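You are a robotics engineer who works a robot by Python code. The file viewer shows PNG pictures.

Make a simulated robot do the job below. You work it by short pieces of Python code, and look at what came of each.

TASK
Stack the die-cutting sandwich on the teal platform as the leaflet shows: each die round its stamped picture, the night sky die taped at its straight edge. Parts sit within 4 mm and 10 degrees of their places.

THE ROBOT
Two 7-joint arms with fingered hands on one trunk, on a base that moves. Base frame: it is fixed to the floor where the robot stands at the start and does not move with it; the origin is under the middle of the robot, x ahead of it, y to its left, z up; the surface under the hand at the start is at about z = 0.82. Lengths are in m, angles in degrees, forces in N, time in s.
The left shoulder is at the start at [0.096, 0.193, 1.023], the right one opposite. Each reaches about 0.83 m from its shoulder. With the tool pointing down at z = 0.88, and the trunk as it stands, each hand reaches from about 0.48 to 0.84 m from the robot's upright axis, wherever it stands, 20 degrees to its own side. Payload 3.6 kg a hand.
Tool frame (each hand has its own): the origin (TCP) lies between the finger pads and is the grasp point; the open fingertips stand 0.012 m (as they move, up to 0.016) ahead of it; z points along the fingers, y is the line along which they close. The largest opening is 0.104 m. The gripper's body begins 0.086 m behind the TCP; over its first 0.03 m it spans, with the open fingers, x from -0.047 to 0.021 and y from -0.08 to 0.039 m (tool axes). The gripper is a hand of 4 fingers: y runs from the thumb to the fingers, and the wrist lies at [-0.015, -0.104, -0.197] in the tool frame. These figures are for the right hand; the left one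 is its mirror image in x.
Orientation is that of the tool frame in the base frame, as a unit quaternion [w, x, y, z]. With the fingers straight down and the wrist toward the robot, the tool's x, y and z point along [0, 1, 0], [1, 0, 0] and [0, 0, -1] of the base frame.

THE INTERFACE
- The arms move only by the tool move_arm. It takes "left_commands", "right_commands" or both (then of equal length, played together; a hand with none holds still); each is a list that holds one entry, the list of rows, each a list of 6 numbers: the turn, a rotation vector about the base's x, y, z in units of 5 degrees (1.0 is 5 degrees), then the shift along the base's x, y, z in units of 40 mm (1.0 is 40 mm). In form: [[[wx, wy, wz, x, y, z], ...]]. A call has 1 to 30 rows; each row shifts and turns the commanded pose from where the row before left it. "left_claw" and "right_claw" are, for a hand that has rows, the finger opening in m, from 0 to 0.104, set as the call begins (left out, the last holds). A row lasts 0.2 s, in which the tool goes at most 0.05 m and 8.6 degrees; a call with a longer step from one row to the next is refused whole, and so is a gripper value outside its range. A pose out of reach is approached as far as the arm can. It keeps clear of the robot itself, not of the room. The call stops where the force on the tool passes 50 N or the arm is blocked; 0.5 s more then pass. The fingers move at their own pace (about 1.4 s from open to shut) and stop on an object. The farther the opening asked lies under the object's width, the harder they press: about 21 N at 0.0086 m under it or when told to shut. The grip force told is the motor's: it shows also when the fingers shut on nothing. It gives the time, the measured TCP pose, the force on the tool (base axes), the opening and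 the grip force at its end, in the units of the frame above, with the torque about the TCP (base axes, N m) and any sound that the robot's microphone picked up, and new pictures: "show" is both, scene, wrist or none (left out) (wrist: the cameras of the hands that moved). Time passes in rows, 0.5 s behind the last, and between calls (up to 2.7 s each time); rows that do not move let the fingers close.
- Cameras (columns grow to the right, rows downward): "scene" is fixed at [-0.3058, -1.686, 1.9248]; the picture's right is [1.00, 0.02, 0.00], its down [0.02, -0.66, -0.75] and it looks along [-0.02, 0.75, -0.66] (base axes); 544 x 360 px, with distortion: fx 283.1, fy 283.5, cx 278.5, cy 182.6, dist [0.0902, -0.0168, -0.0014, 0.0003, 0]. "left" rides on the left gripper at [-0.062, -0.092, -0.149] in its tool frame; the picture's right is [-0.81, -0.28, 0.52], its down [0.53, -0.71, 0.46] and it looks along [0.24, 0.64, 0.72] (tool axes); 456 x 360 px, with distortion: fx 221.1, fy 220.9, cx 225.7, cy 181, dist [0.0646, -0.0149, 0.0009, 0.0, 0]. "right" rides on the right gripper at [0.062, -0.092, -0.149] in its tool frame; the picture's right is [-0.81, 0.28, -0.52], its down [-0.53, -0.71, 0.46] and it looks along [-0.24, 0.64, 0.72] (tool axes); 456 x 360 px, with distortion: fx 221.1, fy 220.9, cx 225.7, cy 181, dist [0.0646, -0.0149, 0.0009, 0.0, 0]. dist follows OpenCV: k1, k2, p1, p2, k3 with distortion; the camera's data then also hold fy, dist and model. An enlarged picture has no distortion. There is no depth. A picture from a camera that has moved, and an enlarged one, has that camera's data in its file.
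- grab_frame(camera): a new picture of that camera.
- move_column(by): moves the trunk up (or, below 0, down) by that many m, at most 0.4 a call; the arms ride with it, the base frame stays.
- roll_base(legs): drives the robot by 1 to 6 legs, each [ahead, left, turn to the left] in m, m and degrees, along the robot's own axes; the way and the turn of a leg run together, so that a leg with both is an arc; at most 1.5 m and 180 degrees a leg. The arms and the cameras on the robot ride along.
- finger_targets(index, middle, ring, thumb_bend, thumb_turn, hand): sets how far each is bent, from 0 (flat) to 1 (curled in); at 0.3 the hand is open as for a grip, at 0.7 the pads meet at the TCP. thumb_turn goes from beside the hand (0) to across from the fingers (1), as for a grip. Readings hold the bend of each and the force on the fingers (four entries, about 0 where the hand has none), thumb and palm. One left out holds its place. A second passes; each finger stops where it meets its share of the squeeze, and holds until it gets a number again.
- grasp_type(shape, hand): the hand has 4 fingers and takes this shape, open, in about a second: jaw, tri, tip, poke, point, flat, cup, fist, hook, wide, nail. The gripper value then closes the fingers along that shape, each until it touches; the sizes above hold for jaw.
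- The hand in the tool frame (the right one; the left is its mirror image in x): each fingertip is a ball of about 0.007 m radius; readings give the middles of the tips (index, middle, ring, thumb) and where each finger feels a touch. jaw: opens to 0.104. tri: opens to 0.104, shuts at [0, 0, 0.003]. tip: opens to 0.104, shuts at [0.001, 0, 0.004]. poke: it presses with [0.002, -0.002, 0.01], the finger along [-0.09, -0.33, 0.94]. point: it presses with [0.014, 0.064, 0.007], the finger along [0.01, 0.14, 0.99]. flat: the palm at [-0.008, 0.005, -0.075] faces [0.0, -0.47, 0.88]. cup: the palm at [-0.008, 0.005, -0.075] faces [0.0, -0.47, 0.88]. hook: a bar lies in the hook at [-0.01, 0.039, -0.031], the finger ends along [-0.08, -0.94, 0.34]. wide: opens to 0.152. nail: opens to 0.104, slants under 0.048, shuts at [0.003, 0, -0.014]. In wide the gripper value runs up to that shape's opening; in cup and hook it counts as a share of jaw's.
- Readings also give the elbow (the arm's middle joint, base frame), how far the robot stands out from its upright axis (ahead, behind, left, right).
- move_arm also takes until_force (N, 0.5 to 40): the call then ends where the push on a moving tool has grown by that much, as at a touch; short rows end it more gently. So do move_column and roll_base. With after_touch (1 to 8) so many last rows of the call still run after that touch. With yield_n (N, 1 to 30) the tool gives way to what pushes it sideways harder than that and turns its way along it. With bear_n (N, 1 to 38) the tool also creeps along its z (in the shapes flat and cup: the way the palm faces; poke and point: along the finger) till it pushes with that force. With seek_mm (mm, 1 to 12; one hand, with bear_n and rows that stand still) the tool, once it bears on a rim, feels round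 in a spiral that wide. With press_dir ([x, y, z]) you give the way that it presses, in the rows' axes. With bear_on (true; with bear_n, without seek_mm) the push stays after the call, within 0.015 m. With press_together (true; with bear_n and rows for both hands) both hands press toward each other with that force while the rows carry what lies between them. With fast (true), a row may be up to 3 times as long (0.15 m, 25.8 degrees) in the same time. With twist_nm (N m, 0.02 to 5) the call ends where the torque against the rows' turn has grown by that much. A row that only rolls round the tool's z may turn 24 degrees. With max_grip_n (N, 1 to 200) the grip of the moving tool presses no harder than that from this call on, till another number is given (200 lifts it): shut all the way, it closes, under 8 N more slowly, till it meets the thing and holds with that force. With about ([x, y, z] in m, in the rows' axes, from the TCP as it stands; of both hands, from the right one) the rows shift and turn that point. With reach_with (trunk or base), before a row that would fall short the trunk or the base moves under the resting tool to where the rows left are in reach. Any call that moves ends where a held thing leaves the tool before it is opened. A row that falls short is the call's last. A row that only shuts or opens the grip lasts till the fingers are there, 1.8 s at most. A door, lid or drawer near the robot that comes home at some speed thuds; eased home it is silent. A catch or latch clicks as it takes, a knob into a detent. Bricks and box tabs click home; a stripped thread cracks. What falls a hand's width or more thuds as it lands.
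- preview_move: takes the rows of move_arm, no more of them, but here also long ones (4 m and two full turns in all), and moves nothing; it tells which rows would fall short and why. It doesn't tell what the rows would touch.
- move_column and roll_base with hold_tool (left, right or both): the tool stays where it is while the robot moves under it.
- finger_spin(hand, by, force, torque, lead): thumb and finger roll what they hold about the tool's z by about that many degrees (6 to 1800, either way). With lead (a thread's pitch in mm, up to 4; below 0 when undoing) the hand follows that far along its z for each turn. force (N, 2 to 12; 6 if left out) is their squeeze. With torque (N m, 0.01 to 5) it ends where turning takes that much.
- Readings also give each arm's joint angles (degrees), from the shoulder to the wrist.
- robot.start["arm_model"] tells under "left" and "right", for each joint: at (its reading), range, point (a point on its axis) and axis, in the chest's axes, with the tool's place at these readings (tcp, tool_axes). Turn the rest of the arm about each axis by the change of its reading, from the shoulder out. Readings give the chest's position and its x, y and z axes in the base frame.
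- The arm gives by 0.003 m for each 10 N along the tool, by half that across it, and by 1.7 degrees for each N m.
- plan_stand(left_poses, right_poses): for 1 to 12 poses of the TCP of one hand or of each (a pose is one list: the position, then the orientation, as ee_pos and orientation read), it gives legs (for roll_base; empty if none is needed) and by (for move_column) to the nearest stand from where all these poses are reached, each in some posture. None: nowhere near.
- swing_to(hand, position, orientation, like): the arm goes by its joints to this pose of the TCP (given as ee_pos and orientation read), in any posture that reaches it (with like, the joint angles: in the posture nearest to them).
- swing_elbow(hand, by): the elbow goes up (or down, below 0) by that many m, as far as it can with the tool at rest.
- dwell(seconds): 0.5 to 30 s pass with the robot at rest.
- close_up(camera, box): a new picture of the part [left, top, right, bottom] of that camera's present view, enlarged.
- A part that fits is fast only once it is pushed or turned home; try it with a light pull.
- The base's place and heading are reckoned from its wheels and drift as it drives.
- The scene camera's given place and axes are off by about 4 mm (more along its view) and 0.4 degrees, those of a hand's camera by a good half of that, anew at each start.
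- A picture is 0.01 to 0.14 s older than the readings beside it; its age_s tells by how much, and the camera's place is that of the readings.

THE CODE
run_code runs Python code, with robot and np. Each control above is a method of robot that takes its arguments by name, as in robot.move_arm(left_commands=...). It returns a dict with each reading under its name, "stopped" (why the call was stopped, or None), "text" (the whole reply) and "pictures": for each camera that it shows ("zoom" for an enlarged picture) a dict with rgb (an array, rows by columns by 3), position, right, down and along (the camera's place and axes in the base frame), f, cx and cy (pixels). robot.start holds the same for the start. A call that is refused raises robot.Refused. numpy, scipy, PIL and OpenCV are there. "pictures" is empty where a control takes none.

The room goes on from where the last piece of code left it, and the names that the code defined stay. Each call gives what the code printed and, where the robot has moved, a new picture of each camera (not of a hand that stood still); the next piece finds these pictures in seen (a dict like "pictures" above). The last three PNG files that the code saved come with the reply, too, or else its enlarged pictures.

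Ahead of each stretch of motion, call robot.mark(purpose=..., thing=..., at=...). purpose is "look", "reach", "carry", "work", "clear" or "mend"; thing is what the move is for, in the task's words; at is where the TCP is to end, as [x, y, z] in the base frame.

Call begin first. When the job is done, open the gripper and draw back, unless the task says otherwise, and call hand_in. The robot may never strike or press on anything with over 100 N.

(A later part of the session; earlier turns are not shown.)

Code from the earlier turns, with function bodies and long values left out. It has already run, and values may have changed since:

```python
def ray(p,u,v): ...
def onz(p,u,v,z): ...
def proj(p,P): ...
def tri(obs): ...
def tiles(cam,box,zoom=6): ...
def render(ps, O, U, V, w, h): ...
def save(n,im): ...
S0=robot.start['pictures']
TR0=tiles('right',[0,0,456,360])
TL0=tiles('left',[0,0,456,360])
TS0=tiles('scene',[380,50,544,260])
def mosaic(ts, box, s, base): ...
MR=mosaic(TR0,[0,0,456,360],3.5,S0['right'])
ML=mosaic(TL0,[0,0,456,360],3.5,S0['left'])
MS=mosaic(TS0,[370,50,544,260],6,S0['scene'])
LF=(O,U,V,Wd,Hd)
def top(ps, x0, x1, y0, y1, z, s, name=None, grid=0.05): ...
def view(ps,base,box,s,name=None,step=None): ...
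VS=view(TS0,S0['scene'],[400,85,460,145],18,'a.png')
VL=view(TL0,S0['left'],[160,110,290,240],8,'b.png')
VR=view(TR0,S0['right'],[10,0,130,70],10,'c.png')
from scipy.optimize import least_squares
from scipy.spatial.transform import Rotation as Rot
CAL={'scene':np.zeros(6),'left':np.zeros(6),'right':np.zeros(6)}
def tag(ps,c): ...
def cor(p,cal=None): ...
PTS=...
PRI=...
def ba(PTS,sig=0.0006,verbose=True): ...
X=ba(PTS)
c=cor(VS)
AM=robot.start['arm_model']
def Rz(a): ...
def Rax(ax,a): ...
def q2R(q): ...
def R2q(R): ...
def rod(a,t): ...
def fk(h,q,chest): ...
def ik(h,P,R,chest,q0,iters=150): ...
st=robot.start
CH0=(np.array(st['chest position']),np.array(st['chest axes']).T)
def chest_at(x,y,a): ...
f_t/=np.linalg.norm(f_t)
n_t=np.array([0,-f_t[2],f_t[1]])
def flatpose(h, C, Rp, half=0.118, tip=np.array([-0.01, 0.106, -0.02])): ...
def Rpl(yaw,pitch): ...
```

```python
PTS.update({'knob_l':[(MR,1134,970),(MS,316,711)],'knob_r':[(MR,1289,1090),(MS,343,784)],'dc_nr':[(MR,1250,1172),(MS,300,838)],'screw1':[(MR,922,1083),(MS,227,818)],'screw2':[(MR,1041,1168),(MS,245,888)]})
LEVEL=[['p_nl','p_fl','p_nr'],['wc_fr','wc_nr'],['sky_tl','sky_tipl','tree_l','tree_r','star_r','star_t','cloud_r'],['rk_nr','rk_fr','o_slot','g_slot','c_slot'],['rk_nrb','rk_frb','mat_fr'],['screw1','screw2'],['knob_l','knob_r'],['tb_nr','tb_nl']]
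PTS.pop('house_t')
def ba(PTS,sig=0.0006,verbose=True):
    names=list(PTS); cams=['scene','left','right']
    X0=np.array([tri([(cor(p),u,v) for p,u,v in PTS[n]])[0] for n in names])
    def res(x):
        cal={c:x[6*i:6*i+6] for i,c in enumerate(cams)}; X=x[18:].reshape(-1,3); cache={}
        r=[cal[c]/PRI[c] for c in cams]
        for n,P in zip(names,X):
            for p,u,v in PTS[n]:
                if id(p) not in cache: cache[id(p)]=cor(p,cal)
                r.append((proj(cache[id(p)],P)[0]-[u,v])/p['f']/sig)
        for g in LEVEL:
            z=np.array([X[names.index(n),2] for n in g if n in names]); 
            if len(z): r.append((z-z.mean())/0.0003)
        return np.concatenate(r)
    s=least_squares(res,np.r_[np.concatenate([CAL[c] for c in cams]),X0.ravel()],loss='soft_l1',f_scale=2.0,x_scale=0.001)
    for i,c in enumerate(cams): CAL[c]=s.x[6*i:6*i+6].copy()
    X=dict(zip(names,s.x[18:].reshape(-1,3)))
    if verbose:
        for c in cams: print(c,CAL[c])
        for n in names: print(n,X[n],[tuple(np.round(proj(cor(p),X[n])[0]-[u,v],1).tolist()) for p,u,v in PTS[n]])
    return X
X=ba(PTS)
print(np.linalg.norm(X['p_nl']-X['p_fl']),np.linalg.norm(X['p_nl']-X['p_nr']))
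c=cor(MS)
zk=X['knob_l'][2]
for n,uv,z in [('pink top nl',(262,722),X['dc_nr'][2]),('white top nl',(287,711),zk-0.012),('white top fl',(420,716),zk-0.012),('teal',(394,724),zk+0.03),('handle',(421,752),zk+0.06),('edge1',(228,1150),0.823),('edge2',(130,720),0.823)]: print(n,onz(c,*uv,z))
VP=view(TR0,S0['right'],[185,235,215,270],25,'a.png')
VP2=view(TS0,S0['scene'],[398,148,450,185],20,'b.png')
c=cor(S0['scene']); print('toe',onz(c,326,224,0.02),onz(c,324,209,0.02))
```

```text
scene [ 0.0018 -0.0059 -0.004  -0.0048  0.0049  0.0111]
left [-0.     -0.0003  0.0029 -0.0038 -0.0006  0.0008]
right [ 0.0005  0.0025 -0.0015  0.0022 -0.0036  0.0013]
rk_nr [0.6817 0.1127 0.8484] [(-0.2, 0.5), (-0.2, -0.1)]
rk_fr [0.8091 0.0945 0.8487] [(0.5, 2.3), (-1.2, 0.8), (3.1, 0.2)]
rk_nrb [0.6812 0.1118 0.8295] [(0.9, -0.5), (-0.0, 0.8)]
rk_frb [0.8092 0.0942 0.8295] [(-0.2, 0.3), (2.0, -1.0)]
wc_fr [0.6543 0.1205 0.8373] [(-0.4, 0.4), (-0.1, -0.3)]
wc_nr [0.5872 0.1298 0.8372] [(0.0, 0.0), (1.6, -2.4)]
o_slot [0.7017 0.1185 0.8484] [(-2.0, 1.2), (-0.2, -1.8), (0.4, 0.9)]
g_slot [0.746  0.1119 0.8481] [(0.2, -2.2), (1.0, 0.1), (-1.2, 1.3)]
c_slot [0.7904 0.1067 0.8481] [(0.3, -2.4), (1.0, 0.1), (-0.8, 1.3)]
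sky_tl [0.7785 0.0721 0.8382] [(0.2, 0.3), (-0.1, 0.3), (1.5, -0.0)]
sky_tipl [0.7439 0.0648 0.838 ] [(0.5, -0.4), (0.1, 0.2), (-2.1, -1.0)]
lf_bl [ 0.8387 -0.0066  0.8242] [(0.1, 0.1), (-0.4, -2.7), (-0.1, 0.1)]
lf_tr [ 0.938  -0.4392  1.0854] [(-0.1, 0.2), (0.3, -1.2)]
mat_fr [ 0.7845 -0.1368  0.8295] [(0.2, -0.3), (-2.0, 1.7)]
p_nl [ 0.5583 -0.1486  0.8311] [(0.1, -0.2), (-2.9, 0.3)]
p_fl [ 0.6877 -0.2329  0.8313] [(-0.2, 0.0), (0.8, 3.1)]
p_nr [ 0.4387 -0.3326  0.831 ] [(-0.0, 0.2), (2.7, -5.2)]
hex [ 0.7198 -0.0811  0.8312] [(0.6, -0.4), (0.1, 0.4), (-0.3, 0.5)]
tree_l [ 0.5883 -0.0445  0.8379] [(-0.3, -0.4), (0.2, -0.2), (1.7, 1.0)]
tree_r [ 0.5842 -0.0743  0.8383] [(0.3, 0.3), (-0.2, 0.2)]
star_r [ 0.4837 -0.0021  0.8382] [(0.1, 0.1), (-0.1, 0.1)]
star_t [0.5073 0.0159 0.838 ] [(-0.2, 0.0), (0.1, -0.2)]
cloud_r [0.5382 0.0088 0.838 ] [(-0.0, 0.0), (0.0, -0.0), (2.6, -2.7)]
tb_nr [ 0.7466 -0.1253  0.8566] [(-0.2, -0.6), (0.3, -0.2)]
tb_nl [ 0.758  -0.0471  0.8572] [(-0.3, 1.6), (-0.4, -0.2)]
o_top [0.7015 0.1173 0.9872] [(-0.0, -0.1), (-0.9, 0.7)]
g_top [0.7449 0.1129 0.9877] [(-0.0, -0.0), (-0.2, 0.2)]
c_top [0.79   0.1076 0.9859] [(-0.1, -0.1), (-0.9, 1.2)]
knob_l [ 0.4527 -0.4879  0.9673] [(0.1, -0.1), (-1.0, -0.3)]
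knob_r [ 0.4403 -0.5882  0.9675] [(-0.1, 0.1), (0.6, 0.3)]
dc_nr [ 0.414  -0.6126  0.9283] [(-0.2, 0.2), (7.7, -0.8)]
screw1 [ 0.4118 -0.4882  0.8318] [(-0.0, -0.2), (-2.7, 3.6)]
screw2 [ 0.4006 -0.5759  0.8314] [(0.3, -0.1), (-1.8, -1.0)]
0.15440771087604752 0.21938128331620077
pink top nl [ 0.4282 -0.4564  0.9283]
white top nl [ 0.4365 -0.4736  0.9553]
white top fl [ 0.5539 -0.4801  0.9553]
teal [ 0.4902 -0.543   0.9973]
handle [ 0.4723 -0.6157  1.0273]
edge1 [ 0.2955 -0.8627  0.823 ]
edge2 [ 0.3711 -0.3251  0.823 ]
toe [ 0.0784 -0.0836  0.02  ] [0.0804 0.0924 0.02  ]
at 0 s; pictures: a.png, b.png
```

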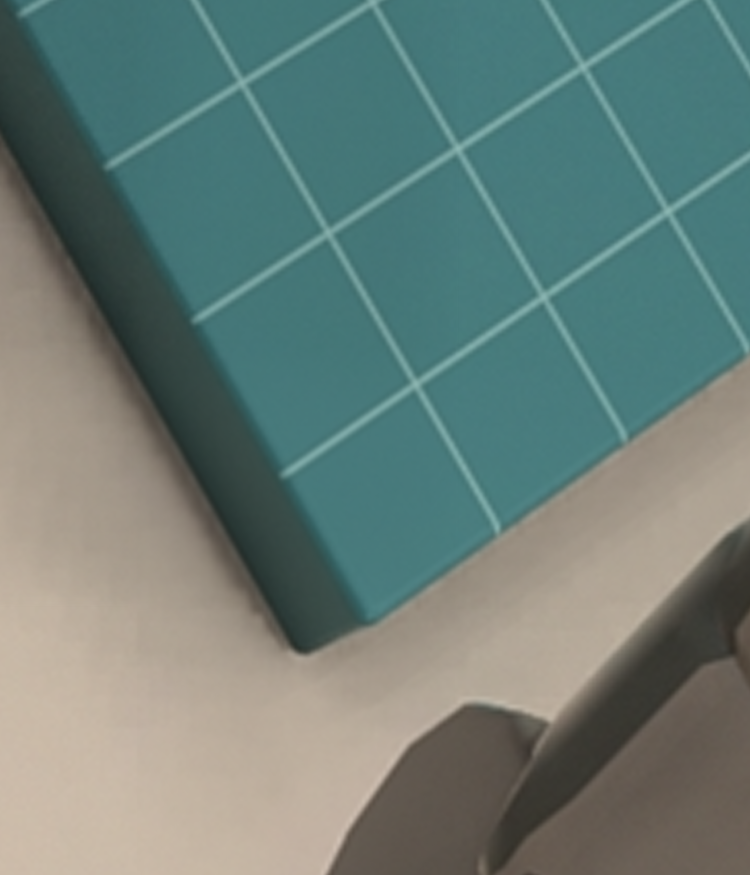

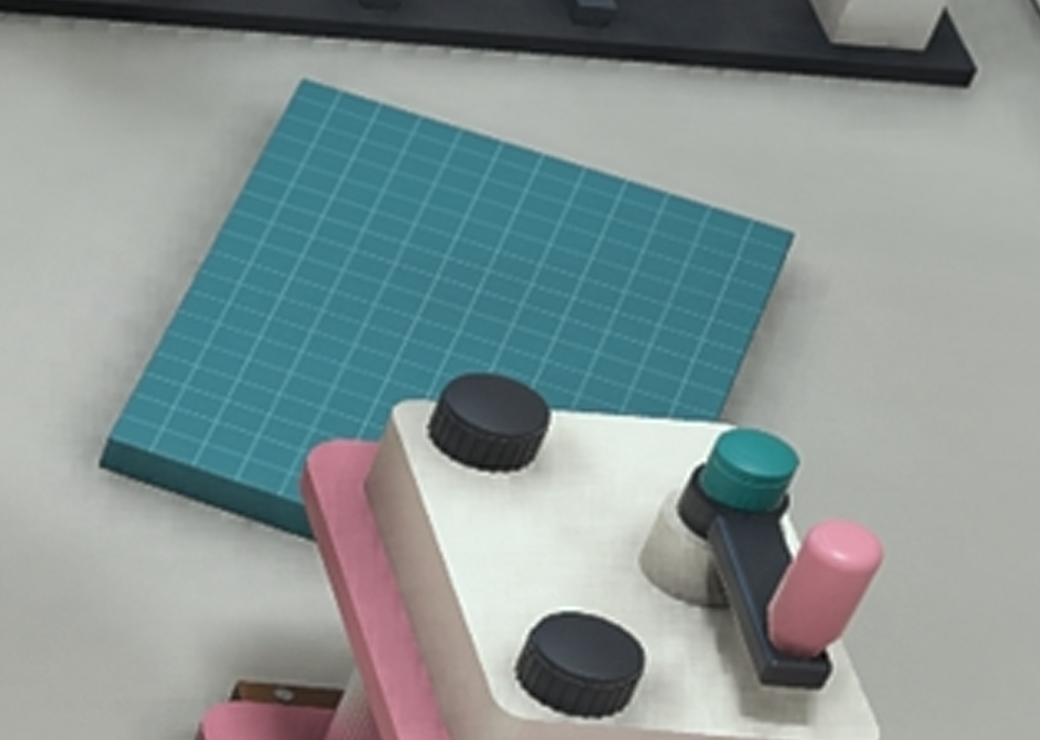

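```python
tag([VP],'right');tag([VP2],'scene')
PTS['p_nr']=[(VP,369,624),(VP2,109,436)];PTS['p_nrb']=[(VP,302,656),(VP2,99,466)]
PTS['p_nl']=[(MR,489,550),(VP2,303,78)];PTS['p_fl']=[(MR,701,497),(VP2,795,235)]
PTS['mat_fr']=[(MR,636,345),(VP2,976,69)]
X=ba(PTS)
print(np.linalg.norm(X['p_nl']-X['p_fl']),np.linalg.norm(X['p_nl']-X['p_nr']))
d=X['p_fl']-X['p_nl'];print(np.degrees(np.arctan2(d[1],d[0])));d=X['p_nl']-X['p_nr'];print(np.degrees(np.arctan2(d[1],d[0]))-90)
c=cor(VS)
print('far tops',onz(c,474,228,X['g_top'][2]),onz(c,590,237,X['c_top'][2]),onz(c,260,514,X['o_slot'][2]))
# leaflet 'from above' enlarged
O,U,V,Wd,Hd=LF
s=0.0001
save('a.png',render(TR0,O+U*0.0003*900-V*0.0003*700,U*s,-V*s,1000,760))
```

```text
scene [ 0.0011 -0.0049 -0.003  -0.0051  0.0059  0.0087]
left [ 0.0001 -0.0006  0.0025 -0.0032 -0.0017 -0.    ]
right [ 0.0002  0.0019 -0.0014  0.0034 -0.0023  0.0009]
rk_nr [0.6816 0.1123 0.8495] [(-0.2, 0.4), (-0.1, -0.2)]
rk_fr [0.809  0.0944 0.8499] [(0.5, 2.4), (-1.3, 0.8), (3.3, 0.8)]
rk_nrb [0.6813 0.1116 0.8305] [(0.9, -0.3), (-0.1, 0.8)]
rk_frb [0.8095 0.0943 0.8305] [(-0.3, 0.3), (2.6, -0.2)]
wc_fr [0.6544 0.1202 0.8383] [(-0.5, 0.5), (-0.1, -0.4)]
wc_nr [0.5873 0.1294 0.8382] [(0.0, 0.0), (2.5, -2.5)]
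o_slot [0.7017 0.1182 0.8495] [(-2.2, 1.1), (-0.1, -1.9), (0.9, 1.1)]
g_slot [0.7459 0.1116 0.8492] [(0.2, -2.3), (1.0, 0.1), (-0.7, 1.7)]
c_slot [0.7903 0.1065 0.8492] [(0.3, -2.4), (1.0, 0.2), (-0.5, 1.9)]
sky_tl [0.7784 0.0719 0.8393] [(0.1, 0.3), (-0.2, 0.3), (1.8, 0.4)]
sky_tipl [0.7438 0.0646 0.8392] [(0.5, -0.3), (0.0, 0.2), (-1.8, -0.8)]
lf_bl [ 0.8386 -0.0066  0.8256] [(0.1, 0.1), (-0.7, -2.4), (-0.1, 0.0)]
lf_tr [ 0.9381 -0.4384  1.0867] [(-0.0, 0.1), (0.3, -1.1)]
mat_fr [ 0.785  -0.1365  0.8304] [(0.2, -0.2), (-5.1, 0.9)]
p_nl [ 0.5576 -0.1487  0.8338] [(0.1, -0.1), (-7.0, 1.4)]
p_fl [ 0.6868 -0.2326  0.8338] [(0.0, -0.1), (-1.0, 1.2)]
p_nr [ 0.4377 -0.3356  0.8338] [(-0.1, 0.1), (0.4, 0.2)]
hex [ 0.7198 -0.0811  0.8326] [(0.6, -0.4), (0.1, 0.4), (-0.3, 0.4)]
tree_l [ 0.5885 -0.0446  0.839 ] [(-0.2, -0.3), (0.2, -0.1), (2.3, 0.2)]
tree_r [ 0.5844 -0.0743  0.8395] [(0.3, 0.3), (-0.2, 0.2)]
star_r [ 0.4841 -0.0024  0.8393] [(0.1, 0.1), (-0.1, 0.1)]
star_t [0.5076 0.0156 0.8392] [(-0.2, -0.0), (0.1, -0.2)]
cloud_r [0.5384 0.0085 0.8392] [(-0.1, 0.0), (0.0, -0.0), (3.5, -3.5)]
tb_nr [ 0.7465 -0.1252  0.8579] [(-0.2, -0.6), (0.3, -0.2)]
tb_nl [ 0.7578 -0.0471  0.8586] [(-0.3, 1.5), (-0.4, -0.2)]
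o_top [0.7008 0.1169 0.9885] [(-0.0, -0.0), (-0.6, 0.5)]
g_top [0.7442 0.1125 0.989 ] [(-0.0, -0.0), (-0.1, 0.1)]
c_top [0.7893 0.1073 0.9873] [(-0.1, -0.1), (-1.1, 1.4)]
knob_l [ 0.4534 -0.4875  0.9678] [(0.1, -0.1), (-0.6, -0.5)]
knob_r [ 0.4412 -0.5878  0.968 ] [(-0.1, 0.1), (1.0, 0.2)]
dc_nr [ 0.4149 -0.6124  0.9287] [(-0.2, 0.2), (8.2, -0.8)]
screw1 [ 0.4128 -0.488   0.8322] [(-0.0, -0.2), (-2.4, 3.5)]
screw2 [ 0.4016 -0.5757  0.8318] [(0.3, -0.1), (-1.5, -1.1)]
p_nrb [ 0.4378 -0.3358  0.8222] [(0.0, -0.0), (-0.1, 0.0)]
0.15411578476843676 0.2220419957766062
-32.98228193117353
-32.68507230726864
far tops [0.7713 0.3291 0.989 ] [0.8182 0.3249 0.9873] [0.7326 0.3451 0.8495]
at 0 s; pictures: a.png
```

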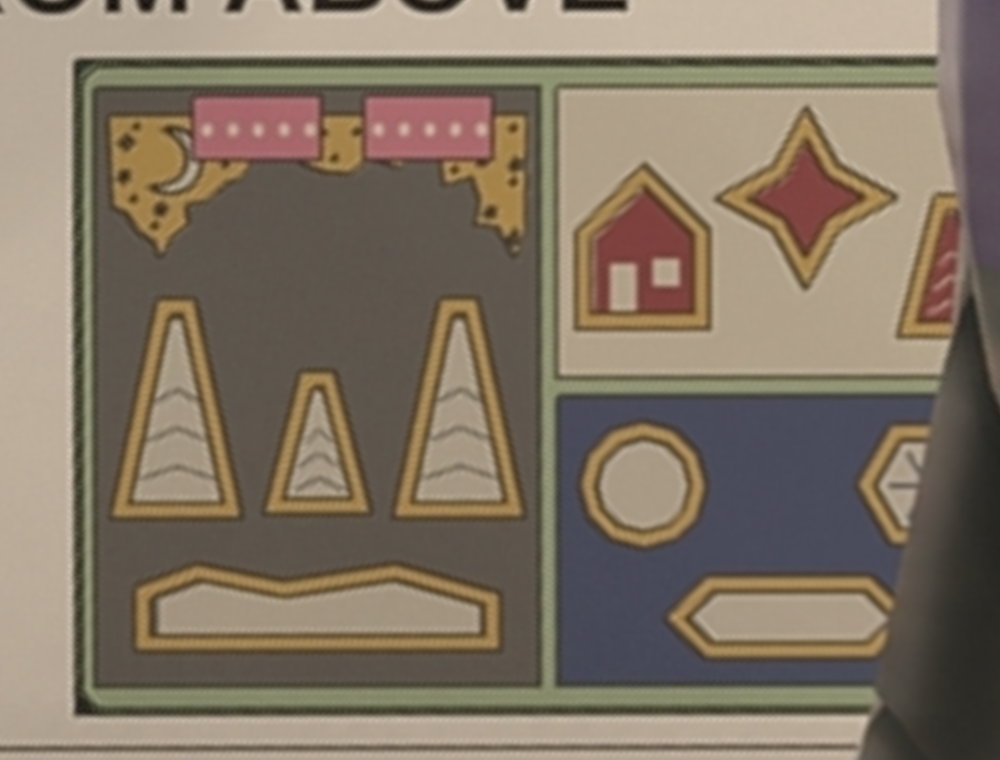

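```python
ST=dict(robot.start)
def upd(r):
    global ST
    ST.update({k:v for k,v in r.items() if k not in('pictures','text')}); return r
def pose(h): return np.array(ST[h+'_ee_pos'],float),q2R(ST[h+'_orientation'])
def mkrows(poses):
    rows=[]
    for (P0,R0),(P1,R1) in zip(poses[:-1],poses[1:]):
        w=np.degrees(Rot.from_matrix(R1@R0.T).as_rotvec())/5
        rows.append([float(v) for v in np.r_[w,(P1-P0)/0.04]])
    return rows
def lerp(A,B,t):
    w=Rot.from_matrix(B[1]@A[1].T).as_rotvec()
    return A[0]+(B[0]-A[0])*t, Rot.from_rotvec(w*t).as_matrix()@A[1]
def dense(way,blend=0.0,n=40):
    # polyline through poses, with rounded corners (blend = corner radius in m)
    segs=[];out=[]
    L=[max(np.linalg.norm(b[0]-a[0]),1e-6) for a,b in zip(way[:-1],way[1:])]
    fr=lambda i: min(0.5,blend/L[i]) if blend>0 else 0
    for i in range(len(way)-1):
        a=0 if i==0 else fr(i); b=1 if i==len(way)-2 else 1-fr(i)
        out+= [lerp(way[i],way[i+1],t) for t in np.linspace(a,b,n)]
        if i<len(way)-2 and blend>0:
            A=lerp(way[i],way[i+1],b);B=lerp(way[i+1],way[i+2],fr(i+1))
            out+=[lerp(lerp(A,way[i+1],t),lerp(way[i+1],B,t),t) for t in np.linspace(0,1,n)]
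    return out
def timed(paths,v=0.035,w=6.5,nmin=2,ease=True,n=None):
    # paths: list (one per hand) of equally long dense pose lists; common timing
    m=len(paths[0]); c=np.zeros(m)
    for i in range(1,m):
        c[i]=c[i-1]+1e-9+max(max(np.linalg.norm(p[i][0]-p[i-1][0])/v,np.degrees(Rot.from_matrix(p[i][1]@p[i-1][1].T).magnitude())/w) for p in paths)
    if n is None: n=max(nmin,int(np.ceil(c[-1]+(1.7 if ease else 0))))
    sp=np.ones(n)
    if ease and n>=3: 
        k=np.arange(n); sp=np.minimum(1,np.minimum((k+1)/2.5,(n-k)/2.8))
    s=np.r_[0,np.cumsum(sp)]/sp.sum()*c[-1]
    idx=np.interp(s,c,np.arange(m)); out=[]
    for p in paths:
        out.append([lerp(p[int(min(np.floor(x),m-2))],p[int(min(np.floor(x),m-2))+1],x-min(np.floor(x),m-2)) for x in idx])
    return out
def plate_pair(C,yaw,pitch,half): return {h:flatpose(h,np.array(C,float),Rpl(yaw,pitch),half) for h in('left','right')}
seq=[plate_pair([0.64,0.012,0.95],-7.8,10,0.135),plate_pair([0.696,0.005,0.925],-7.8,0,0.118),plate_pair([0.785,-0.007,0.925],-7.8,0,0.118),plate_pair([0.785,-0.007,0.96],-7.8,0,0.118),plate_pair([0.66,-0.02,0.96],-5,30,0.118),plate_pair([0.62,-0.02,0.93],-3,60,0.118),plate_pair([0.597,-0.03,0.9],-2.8,90,0.118),plate_pair([0.597,-0.03,0.835],-2.8,90,0.118)]
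r=robot.preview_move(left_commands=[mkrows([pose('left')]+[s['left'] for s in seq])],right_commands=[mkrows([pose('right')]+[s['right'] for s in seq])])
print(r['text']);print(r.keys())
for h in('left','right'):
    q=ST[h+'_joint angles']
    for s in seq:
        q,ep,er,pts=ik(h,*s[h],CH0,q); print(h,np.round(q),'%.3f %.1f'%(ep,er),'elbow',np.round(pts[3],2),'wrist',np.round(pts[5],2))
c=cor(VS); print('box',onz(c,590,557,0.822),onz(c,1012,578,0.822),'rack2',onz(c,130,238,0.822),onz(c,320,245,0.822))
```

```text
right hand would fall short: row 1, 2, 3, 4, 5 (row 1: joint 4, 5 at its end (1 is at the shoulder); short by 0.018 m and 6.0 degrees; another posture of the arm reaches the last pose; with reach_with the robot looks for a place from which the rows are in reach)
left fingertips at the last pose, as now bent (base frame): [[0.616, 0.044, 0.867], [0.599, 0.044, 0.865], [0.582, 0.049, 0.866], [0.607, -0.01, 0.97]]
right fingertips at the last pose, as now bent (base frame): [[0.609, -0.106, 0.867], [0.593, -0.104, 0.866], [0.575, -0.107, 0.867], [0.606, -0.051, 0.971]]
dict_keys(['stopped', 'text', 'right hand would fall short', 'left fingertips at the last pose, as now bent (base frame)', 'right fingertips at the last pose, as now bent (base frame)', 'pictures'])
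left [ 60.  27.  -6. 129.  45. -61.  96.] 0.000 0.0 elbow [0.23 0.33 0.78] wrist [0.4  0.24 0.99]
left [ 58.  22. -12. 115.  44. -39.  80.] 0.000 0.0 elbow [0.23 0.3  0.76] wrist [0.45 0.22 0.92]
left [ 74.  21. -22.  92.  52. -30.  75.] 0.000 0.0 elbow [0.29 0.3  0.8 ] wrist [0.54 0.2  0.92]
left [ 77.  21. -21.  94.  49. -34.  79.] 0.000 0.0 elbow [0.31 0.3  0.81] wrist [0.54 0.2  0.95]
left [ 90.  30. -27. 120.  47. -81. 124.] 0.000 0.0 elbow [0.33 0.34 0.88] wrist [0.44 0.18 1.09]
left [124.  40. -60. 103.  83. -81. 142.] 0.000 0.0 elbow [0.35 0.37 1.02] wrist [0.49 0.16 1.16]
left [135.  27. -75.  69. 109. -93. 134.] 0.000 0.0 elbow [0.38 0.31 1.07] wrist [0.6  0.15 1.17]
left [128.  29. -76.  74. 105. -87. 134.] 0.000 0.0 elbow [0.38 0.32 1.04] wrist [0.6  0.15 1.1 ]
right [  67.   29.  -30.  140. -164.   73.  -51.] 0.032 9.0 elbow [ 0.26 -0.33  0.79] wrist [ 0.35 -0.14  0.99]
right [  49.  -16.   -3.  124. -164.   51. -114.] 0.007 2.2 elbow [ 0.18 -0.11  0.73] wrist [ 0.41 -0.13  0.92]
right [  63.   -4.   -5.  104. -164.   42. -103.] 0.000 0.1 elbow [ 0.26 -0.17  0.76] wrist [ 0.49 -0.14  0.92]
right [  67.   -3.   -6.  106. -164.   47. -100.] 0.005 1.9 elbow [ 0.28 -0.17  0.77] wrist [ 0.49 -0.14  0.96]
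right [ 114.   52.  -61.  127. -132.   67.  -25.] 0.000 0.0 elbow [ 0.3  -0.42  0.99] wrist [ 0.41 -0.17  1.09]
right [129.  48. -66. 108. -94.  78. -33.] 0.000 0.0 elbow [ 0.32 -0.41  1.04] wrist [ 0.47 -0.19  1.16]
right [137.  37. -79.  76. -68.  91. -44.] 0.000 0.0 elbow [ 0.36 -0.36  1.07] wrist [ 0.58 -0.2   1.17]
right [129.  40. -79.  81. -72.  85. -45.] 0.000 0.0 elbow [ 0.35 -0.37  1.04] wrist [ 0.58 -0.2   1.1 ]
box [0.8907 0.3587 0.822 ] [1.0678 0.3415 0.822 ] rack2 [0.791  0.6742 0.822 ] [0.8807 0.6672 0.822 ]
at 0 s; pictures: scene
```

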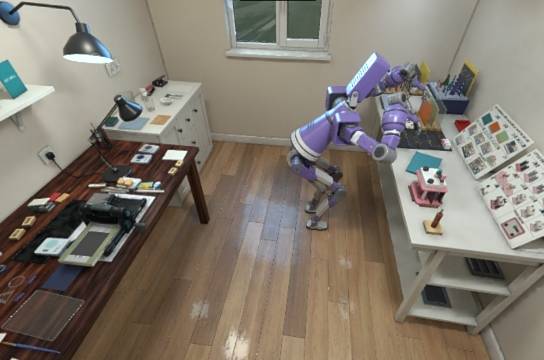

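```python
def ik2(h,P,R,chest,q0,ez,iters=200):
    rg=np.array(AM[h]['range'],float)
    def res(q):
        p,Rc,pts,axs=fk(h,q,chest)
        return np.r_[(p-P)*10,2*Rot.from_matrix(R@Rc.T).as_rotvec(),0.3*(pts[3][2]-ez)]
    s=least_squares(res,np.clip(q0,rg[:,0]+.1,rg[:,1]-.1),bounds=(rg[:,0],rg[:,1]))
    p,Rc,pts,axs=fk(h,s.x,chest)
    return s.x,np.linalg.norm(P-p),np.degrees(np.linalg.norm(Rot.from_matrix(R@Rc.T).as_rotvec())),pts
seq=[plate_pair([0.66,0.0,1.02],-7.8,20,0.14),plate_pair([0.67,0.012,0.945],-7.8,5,0.135),plate_pair([0.716,0.005,0.935],-7.8,0,0.118),plate_pair([0.805,-0.007,0.935],-7.8,0,0.118),plate_pair([0.68,-0.02,0.96],-5,30,0.118),plate_pair([0.63,-0.02,0.93],-3,60,0.118),plate_pair([0.597,-0.03,0.9],-2.8,90,0.118),plate_pair([0.597,-0.03,0.835],-2.8,90,0.118)]
for h in('left','right'):
    q=np.array([120,50,-60,110,50,-50,100.])
    for s,ez in zip(seq,[1.04,0.98,0.97,0.97,1.03,1.06,1.08,1.05]):
        q,ep,er,pts=ik2(h,*s[h],CH0,q,ez); print(h,np.round(q),'%.3f %.1f'%(ep,er),'elbow',np.round(pts[3],2),'wrist',np.round(pts[5],2))
print(seq[0])
```

```text
left [131.  62. -78. 120.  60. -39. 139.] 0.000 0.0 elbow [0.27 0.46 1.04] wrist [0.43 0.23 1.11]
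left [105.  64. -76. 122.   0. -24. 172.] 0.000 0.0 elbow [0.25 0.46 0.97] wrist [0.43 0.24 0.96]
left [ 96.  54. -68. 111. -10. -20. 172.] 0.000 0.0 elbow [0.28 0.43 0.93] wrist [0.47 0.22 0.93]
left [104.  41. -72.  87.  -9. -10. 172.] 0.000 0.0 elbow [0.33 0.38 0.93] wrist [0.56 0.2  0.93]
left [127.  51. -77. 115.  58. -49. 146.] 0.000 0.0 elbow [0.31 0.42 1.03] wrist [0.46 0.18 1.09]
left [134.  42. -74. 100.  90. -72. 140.] 0.000 0.0 elbow [0.34 0.38 1.06] wrist [0.5  0.16 1.16]
left [137.  27. -79.  69. 112. -91. 133.] 0.000 0.0 elbow [0.38 0.31 1.08] wrist [0.6  0.15 1.17]
left [132.  30. -82.  74. 110. -84. 133.] 0.000 0.0 elbow [0.38 0.32 1.05] wrist [0.6  0.15 1.1 ]
right [129.  55. -74. 132.  39. -67. 166.] 0.000 0.0 elbow [ 0.3  -0.43  1.04] wrist [ 0.38 -0.16  1.11]
right [102.  51. -75. 133.  -6. -63. 172.] 0.000 0.0 elbow [ 0.29 -0.42  0.94] wrist [ 0.38 -0.14  0.96]
right [ 96.  45. -72. 121. -16. -54. 172.] 0.000 0.0 elbow [ 0.31 -0.39  0.91] wrist [ 0.43 -0.13  0.93]
right [100.  39. -71. 100. -14. -39. 172.] 0.000 0.0 elbow [ 0.33 -0.37  0.91] wrist [ 0.51 -0.14  0.93]
right [127.  54. -77. 122.  49. -59. 159.] 0.000 0.0 elbow [ 0.3  -0.43  1.03] wrist [ 0.43 -0.17  1.09]
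right [134.  48. -74. 105.  88. -73. 146.] 0.000 0.0 elbow [ 0.32 -0.41  1.06] wrist [ 0.48 -0.19  1.16]
right [138.  37. -81.  76. 113. -90. 135.] 0.000 0.0 elbow [ 0.35 -0.36  1.08] wrist [ 0.58 -0.2   1.17]
right [132.  40. -83.  81. 110. -83. 135.] 0.000 0.0 elbow [ 0.35 -0.37  1.05] wrist [ 0.58 -0.2   1.1 ]
{'left': (array([0.5949, 0.082 , 1.0582]), array([[-0.3389,  0.8851,  0.3189],
       [ 0.0464,  0.3543, -0.934 ],
       [-0.9397, -0.3017, -0.1611]])), 'right': (array([ 0.5753, -0.0615,  1.0582]), array([[ 0.3389,  0.7573,  0.5583],
       [-0.0464, -0.5792,  0.8138],
       [ 0.9397, -0.3017, -0.1611]]))}
at 0 s; pictures: none, as the robot has not moved
```

```python
robot.mark(purpose='reach',thing='orange plate',at=[0.66,0.30,0.97])
r=upd(robot.move_column(by=0.10)); print(r['text'])
r=upd(robot.grasp_type(shape='flat',hand='left'))
r=upd(robot.grasp_type(shape='flat',hand='right')); print(r['text'])
```

```text
clock: 1.9
left_ee_pos: [0.5709, 0.1185, 1.1486]
left_orientation: [-0.002, 0.707, 0.707, -0.001]
left_contact_force: [0.7, 0.1, 0.2]
left_wrist_torque: [0.0, -0.02, 0.0]
left_opening: 0.1037
left_finger_force: 0.1
left_shape: jaw
left_bend: [0.3, 0.3, 0.3, 0.3, 0.97]
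left_finger forces: [0.0, 0.0, 0.0, 0.0, 0.0, 0.1]
left_fingertips: [[-0.0059, 0.0582, 0.0026], [0.0115, 0.0582, 0.0041], [0.0284, 0.0599, -0.0003], [0.0001, -0.0599, 0.0017]]
left_joint angles: [121.6, 25.6, -44.2, 93.5, 55.3, -115.3, 46.2]
left_elbow: [0.3683, 0.312, 1.1379]
right_ee_pos: [0.3919, -0.2661, 1.153]
right_orientation: [-0.001, 0.707, 0.707, -0.001]
right_contact_force: [0.0, -0.1, -0.2]
right_wrist_torque: [0.01, -0.01, 0.02]
right_opening: 0.1037
right_finger_force: 0.1
right_shape: jaw
right_bend: [0.3, 0.3, 0.3, 0.3, 0.97]
right_finger forces: [0.0, 0.0, 0.1, 0.0, 0.0, 0.0]
right_fingertips: [[0.006, 0.0579, 0.0035], [-0.0103, 0.0586, 0.0043], [-0.0283, 0.0597, 0.0003], [-0.0003, -0.0583, 0.0021]]
right_joint angles: [122.4, 66.4, -34.8, 126.1, -88.7, 115.3, -126.8]
right_elbow: [0.2192, -0.4713, 1.1488]
trunk travel left (down, up): [-0.35, 0.186]
robot x, y, heading: [0.0024, -0.0014, 0.0]
stands out: [0.647, 0.273, 0.386, 0.548]
chest position: [0.0625, 0.0001, 1.1289]
chest axes: [[0.8518, 0.0, -0.5239], [0.0, 1.0, 0.0], [0.5239, 0.0, 0.8518]]
clock: 3.6
left_ee_pos: [0.5698, 0.1182, 1.1499]
left_orientation: [-0.001, 0.707, 0.707, 0.0]
left_contact_force: [-0.6, -0.3, 0.4]
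left_wrist_torque: [0.03, -0.02, -0.01]
left_opening: 0.0001
left_finger_force: 0.1
left_shape: flat
left_bend: [0.0, 0.0, 0.0, 0.7, 0.0]
left_finger forces: [0.0, 0.0, 0.1, 0.0, 0.1, 0.0]
left_fingertips: [[-0.0117, 0.0948, -0.0228], [0.0093, 0.1059, -0.0186], [0.0319, 0.0987, -0.0244], [-0.0407, 0.0568, -0.0465]]
left_joint angles: [121.7, 25.6, -44.2, 93.5, 55.3, -115.3, 46.2]
left_elbow: [0.3694, 0.3101, 1.1408]
right_ee_pos: [0.3911, -0.2657, 1.1531]
right_orientation: [-0.001, 0.707, 0.707, -0.001]
right_contact_force: [0.1, 0.0, 0.2]
right_wrist_torque: [-0.02, 0.03, -0.01]
right_opening: 0.0001
right_finger_force: 0.0
right_shape: flat
right_bend: [0.04, 0.02, 0.03, 0.34, 0.19]
right_finger forces: [0.1, 0.0, 0.1, 0.0, 0.0, 0.0]
right_fingertips: [[0.0112, 0.091, -0.0182], [-0.0103, 0.1032, -0.016], [-0.032, 0.0936, -0.02], [0.0468, 0.0524, -0.0451]]
right_joint angles: [122.5, 66.3, -34.8, 126.1, -88.7, 115.4, -126.8]
right_elbow: [0.2192, -0.4713, 1.1488]
trunk travel left (down, up): [-0.35, 0.186]
robot x, y, heading: [0.0024, -0.0014, 0.0]
stands out: [0.686, 0.273, 0.386, 0.548]
chest position: [0.0622, 0.0001, 1.1289]
chest axes: [[0.8519, 0.0, -0.5237], [0.0, 1.0, 0.0], [0.5237, 0.0, 0.8519]]
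at 4 s; pictures: scene, right, left
```

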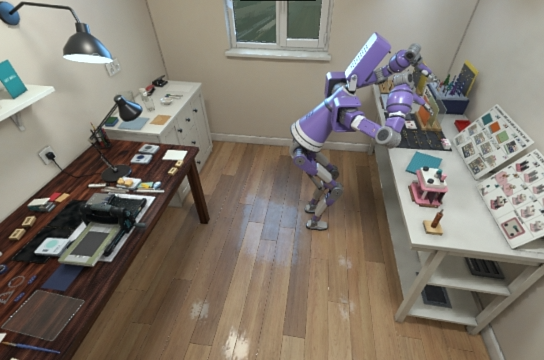

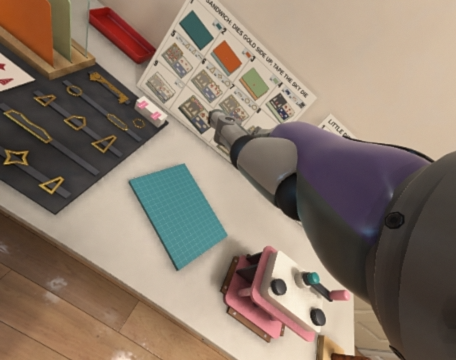

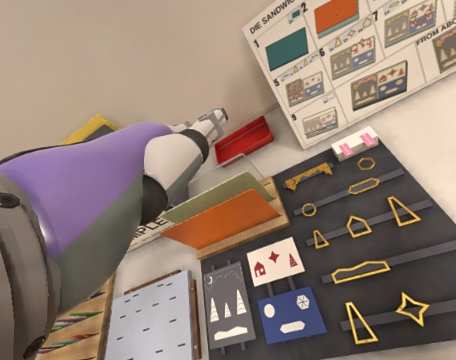

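```python
def grab(cam): 
    p=robot.grab_frame(camera=cam)['pictures'][cam]; p['cam']=cam; return p
def gt(cam,box,zoom=6): return tag(tiles(cam,box,zoom),cam)
R1=grab('right');L1=grab('left')
TR1=gt('right',[0,0,370,360]);TL1=gt('left',[90,0,456,360])
top(cor(TL1),0.42,0.85,-0.16,0.42,0.839,0.00035,'tl.png');
top(cor(TR1),0.38,0.85,-0.5,0.2,0.834,0.0004,'tr.png');
BL=X['lf_bl'];TRc=X['lf_tr']
U=Rz(-7.8)@np.array([0,-1.,0]);V=TRc-BL;Wd=V@U;V=V-U*Wd;Hd=np.linalg.norm(V);V/=Hd;O=BL+V*Hd;LF=(O,U,V,Wd,Hd);print(Wd,Hd,V)
s=0.0003
save('lf.png',render(cor(TL1),O,U*s,-V*s,int(Wd/s),int(Hd/s)))
```

```text
0.4142634897678909 0.3047434800054012 [ 0.511  -0.07    0.8567]
at 4 s; pictures: tl.png, tr.png, lf.png
```

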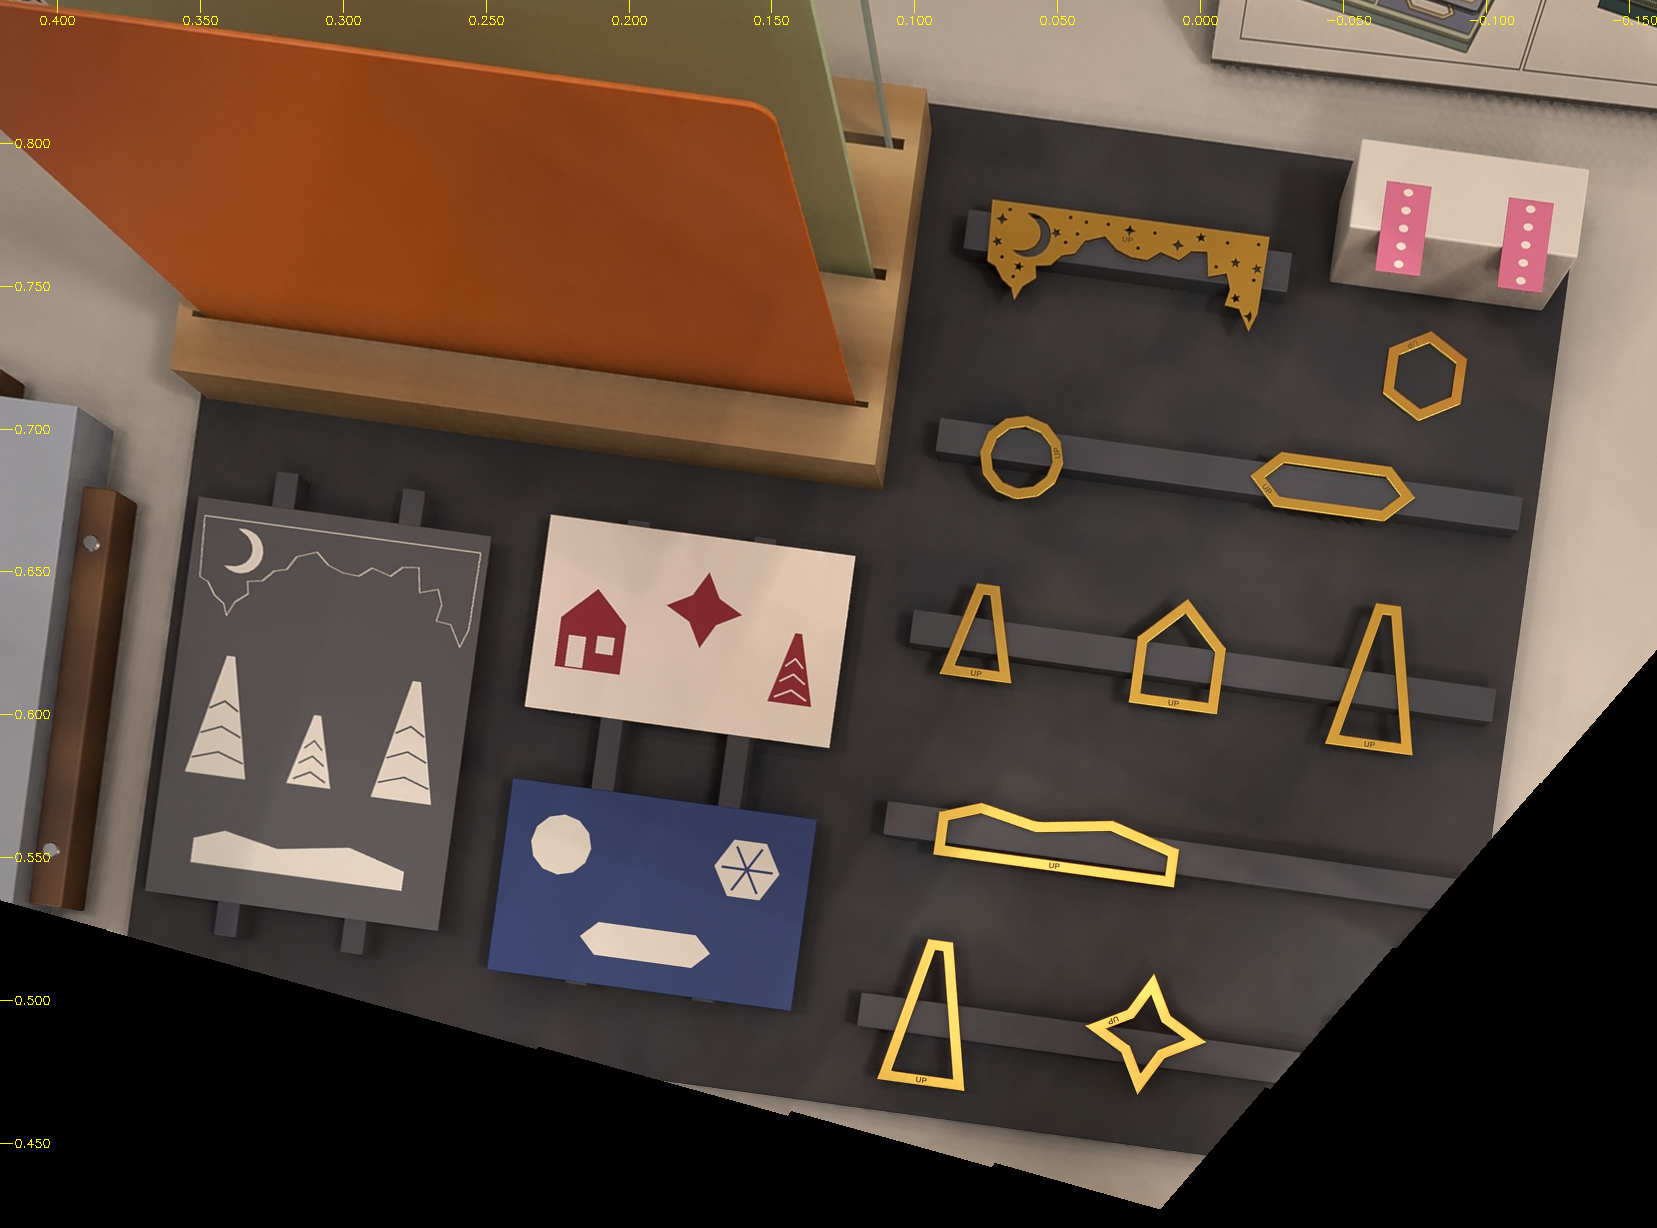

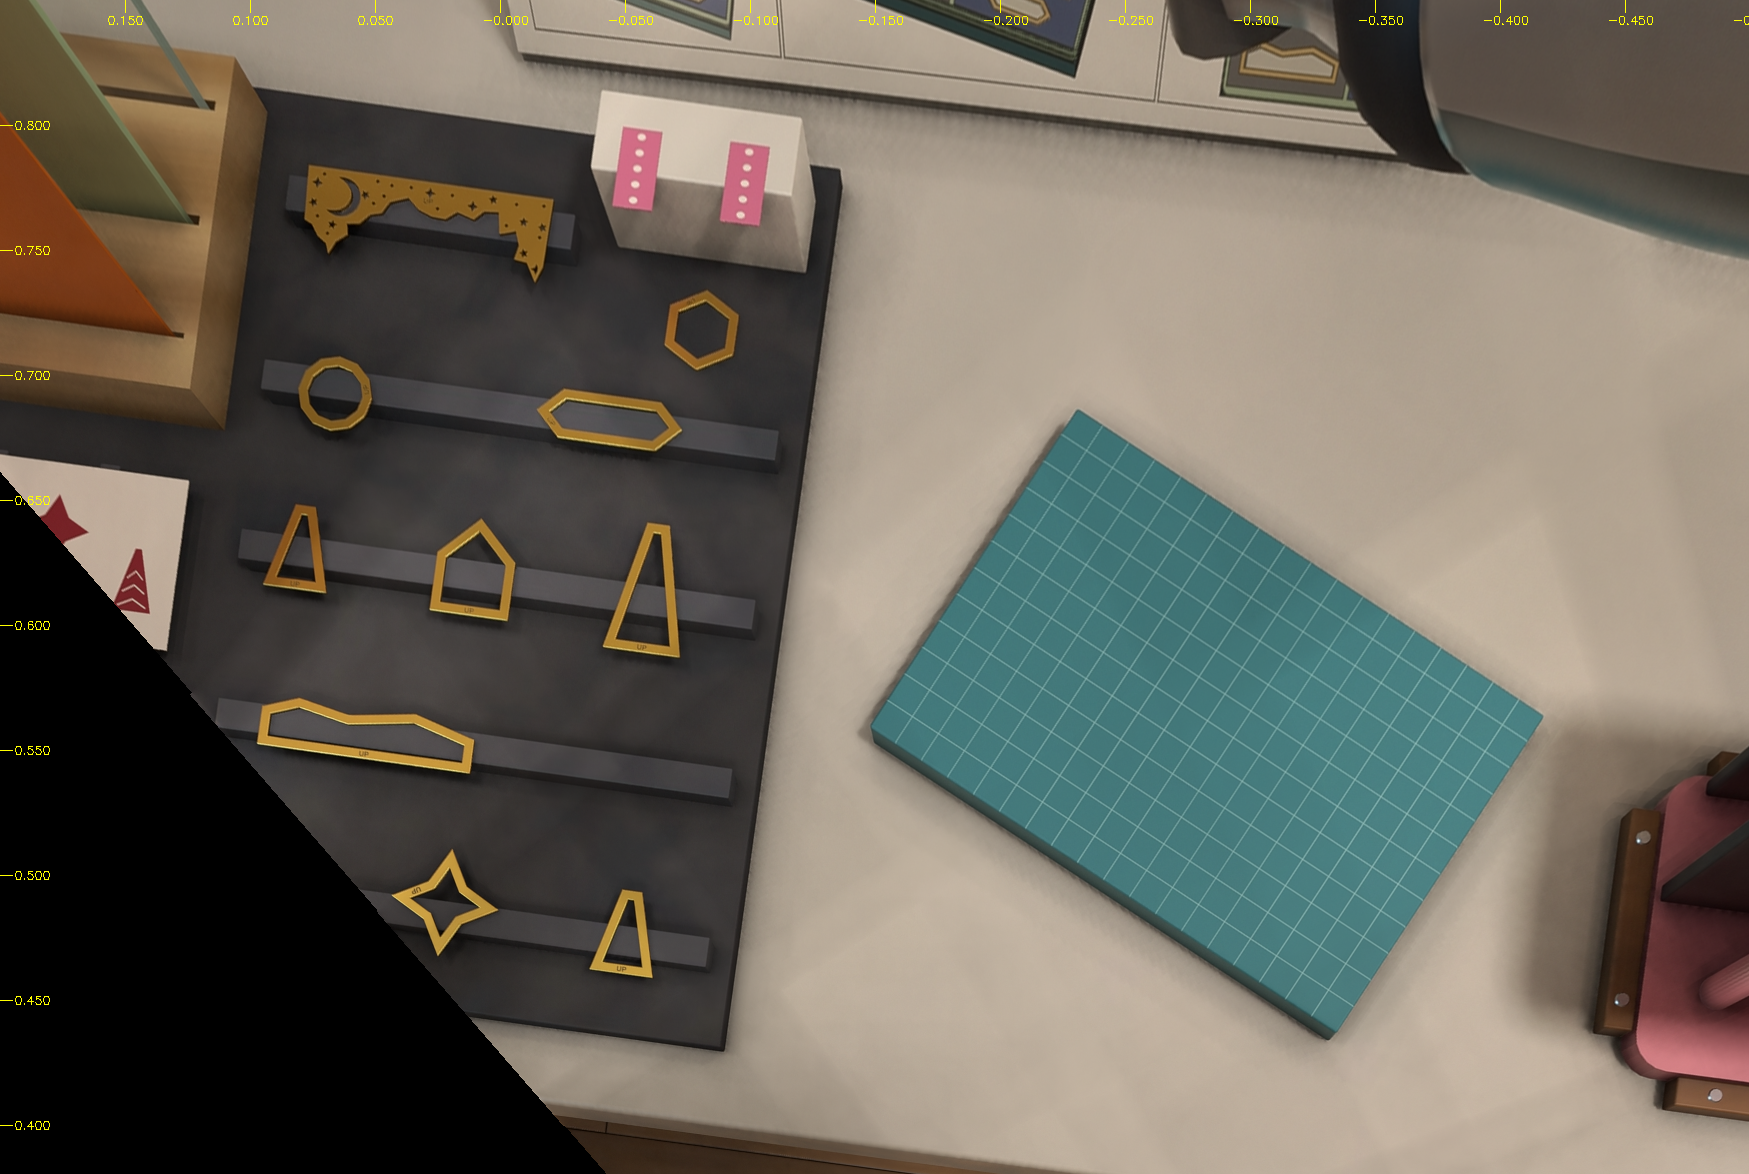

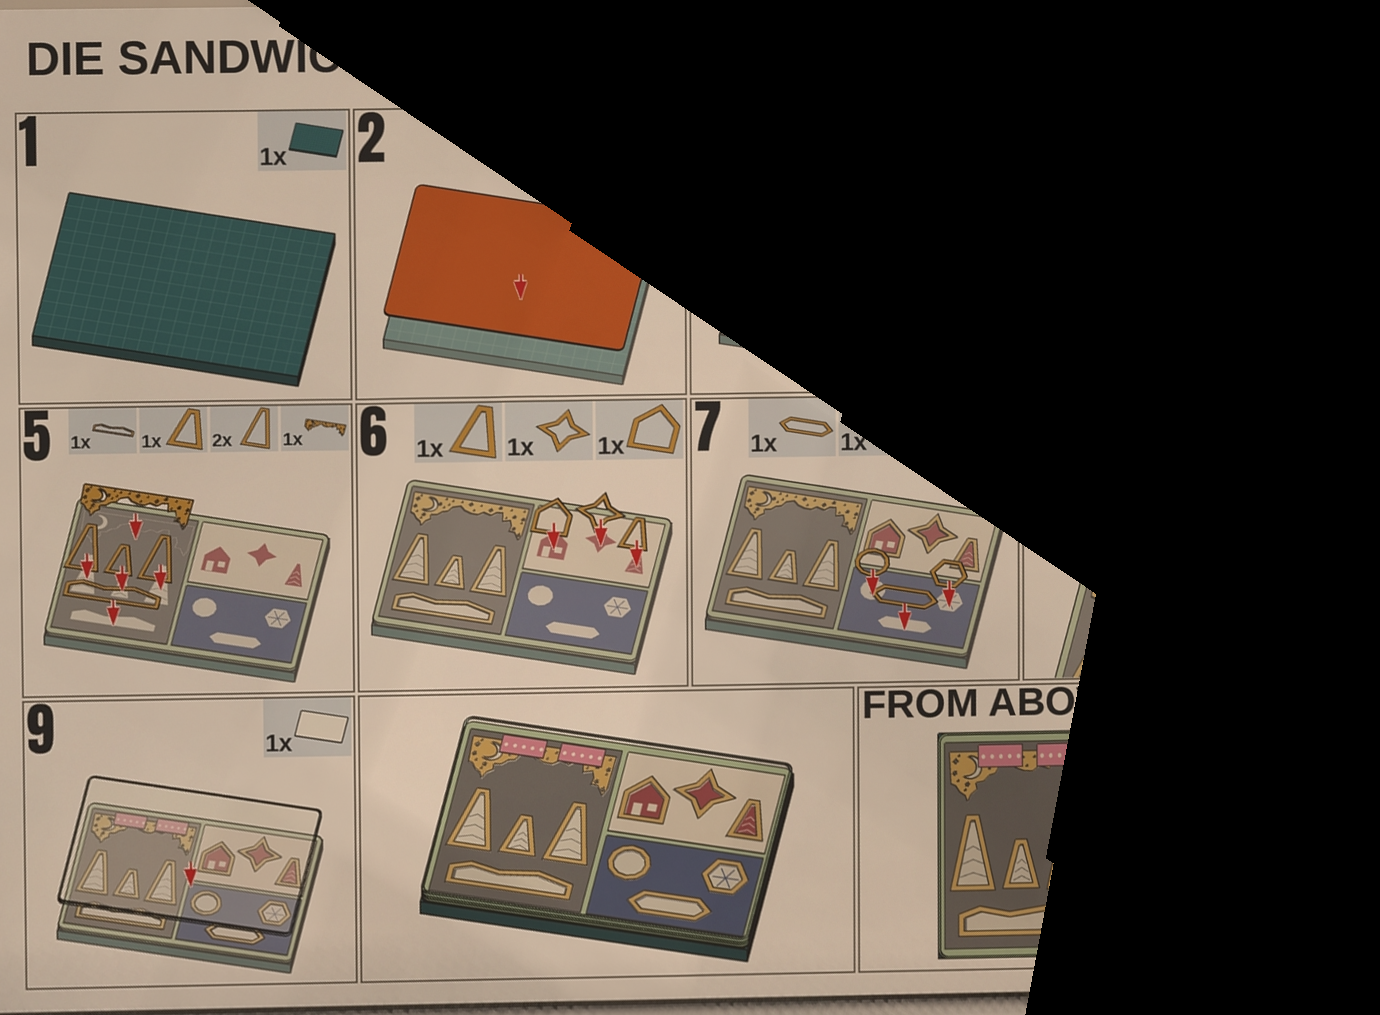

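```python
s=0.0001
FA=render(cor(TR1),O+U*0.0003*900-V*0.0003*700,U*s,-V*s,1200,840); save('fa.png',FA)
CH1=(np.array(ST['chest position']),np.array(ST['chest axes']).T)
TIPS=np.array([[0.006,0.0580,0.003],[-0.011,0.0584,0.0042],[-0.0283,0.0598,0.0]])  # right hand, jaw open
def edgepose(h,C,Rp,half,beta=44,roll=5.0):
    s=1 if h=='left' else -1
    ft=np.array([0,np.sin(np.radians(beta)),np.cos(np.radians(beta))]);nt=np.array([0,-ft[2],ft[1]])
    Rr=Rax(ft,-s*roll*SGN)
    xt=Rr@np.array([1.,0,0]); nt=Rr@nt
    f=Rp[:,0]; n=-s*Rp[:,1]
    R=np.stack([np.cross(f,n),f,n],1)@np.stack([xt,ft,nt],1).T
    t=TIPS.mean(0)*[-s,1,1]
    return C+s*half*Rp[:,1]-R@t,R
def plate_pair(C,yaw,pitch,half,**k): return {h:edgepose(h,np.array(C,float),Rpl(yaw,pitch),half,**k) for h in('left','right')}
for SGN in(1,-1):
    pp=plate_pair([0,0,0],0,0,0.116)
    print(SGN)
    for h,s_ in(('left',-1),('right',1)): print(h,(pp[h][1]@(TIPS*[s_,1,1]).T).T+pp[h][0])
```

```text
1
left [[-0.0001  0.1136  0.017 ]
 [ 0.0011  0.1145 -0.    ]
 [-0.001   0.1199 -0.0169]]
right [[-0.0001 -0.1136  0.017 ]
 [ 0.0011 -0.1145 -0.    ]
 [-0.001  -0.1199 -0.0169]]
-1
left [[-0.0001  0.1165  0.0171]
 [ 0.0011  0.1145  0.0002]
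 [-0.001   0.1169 -0.0173]]
right [[-0.0001 -0.1165  0.0171]
 [ 0.0011 -0.1145  0.0002]
 [-0.001  -0.1169 -0.0173]]
at 4 s; pictures: fa.png
```

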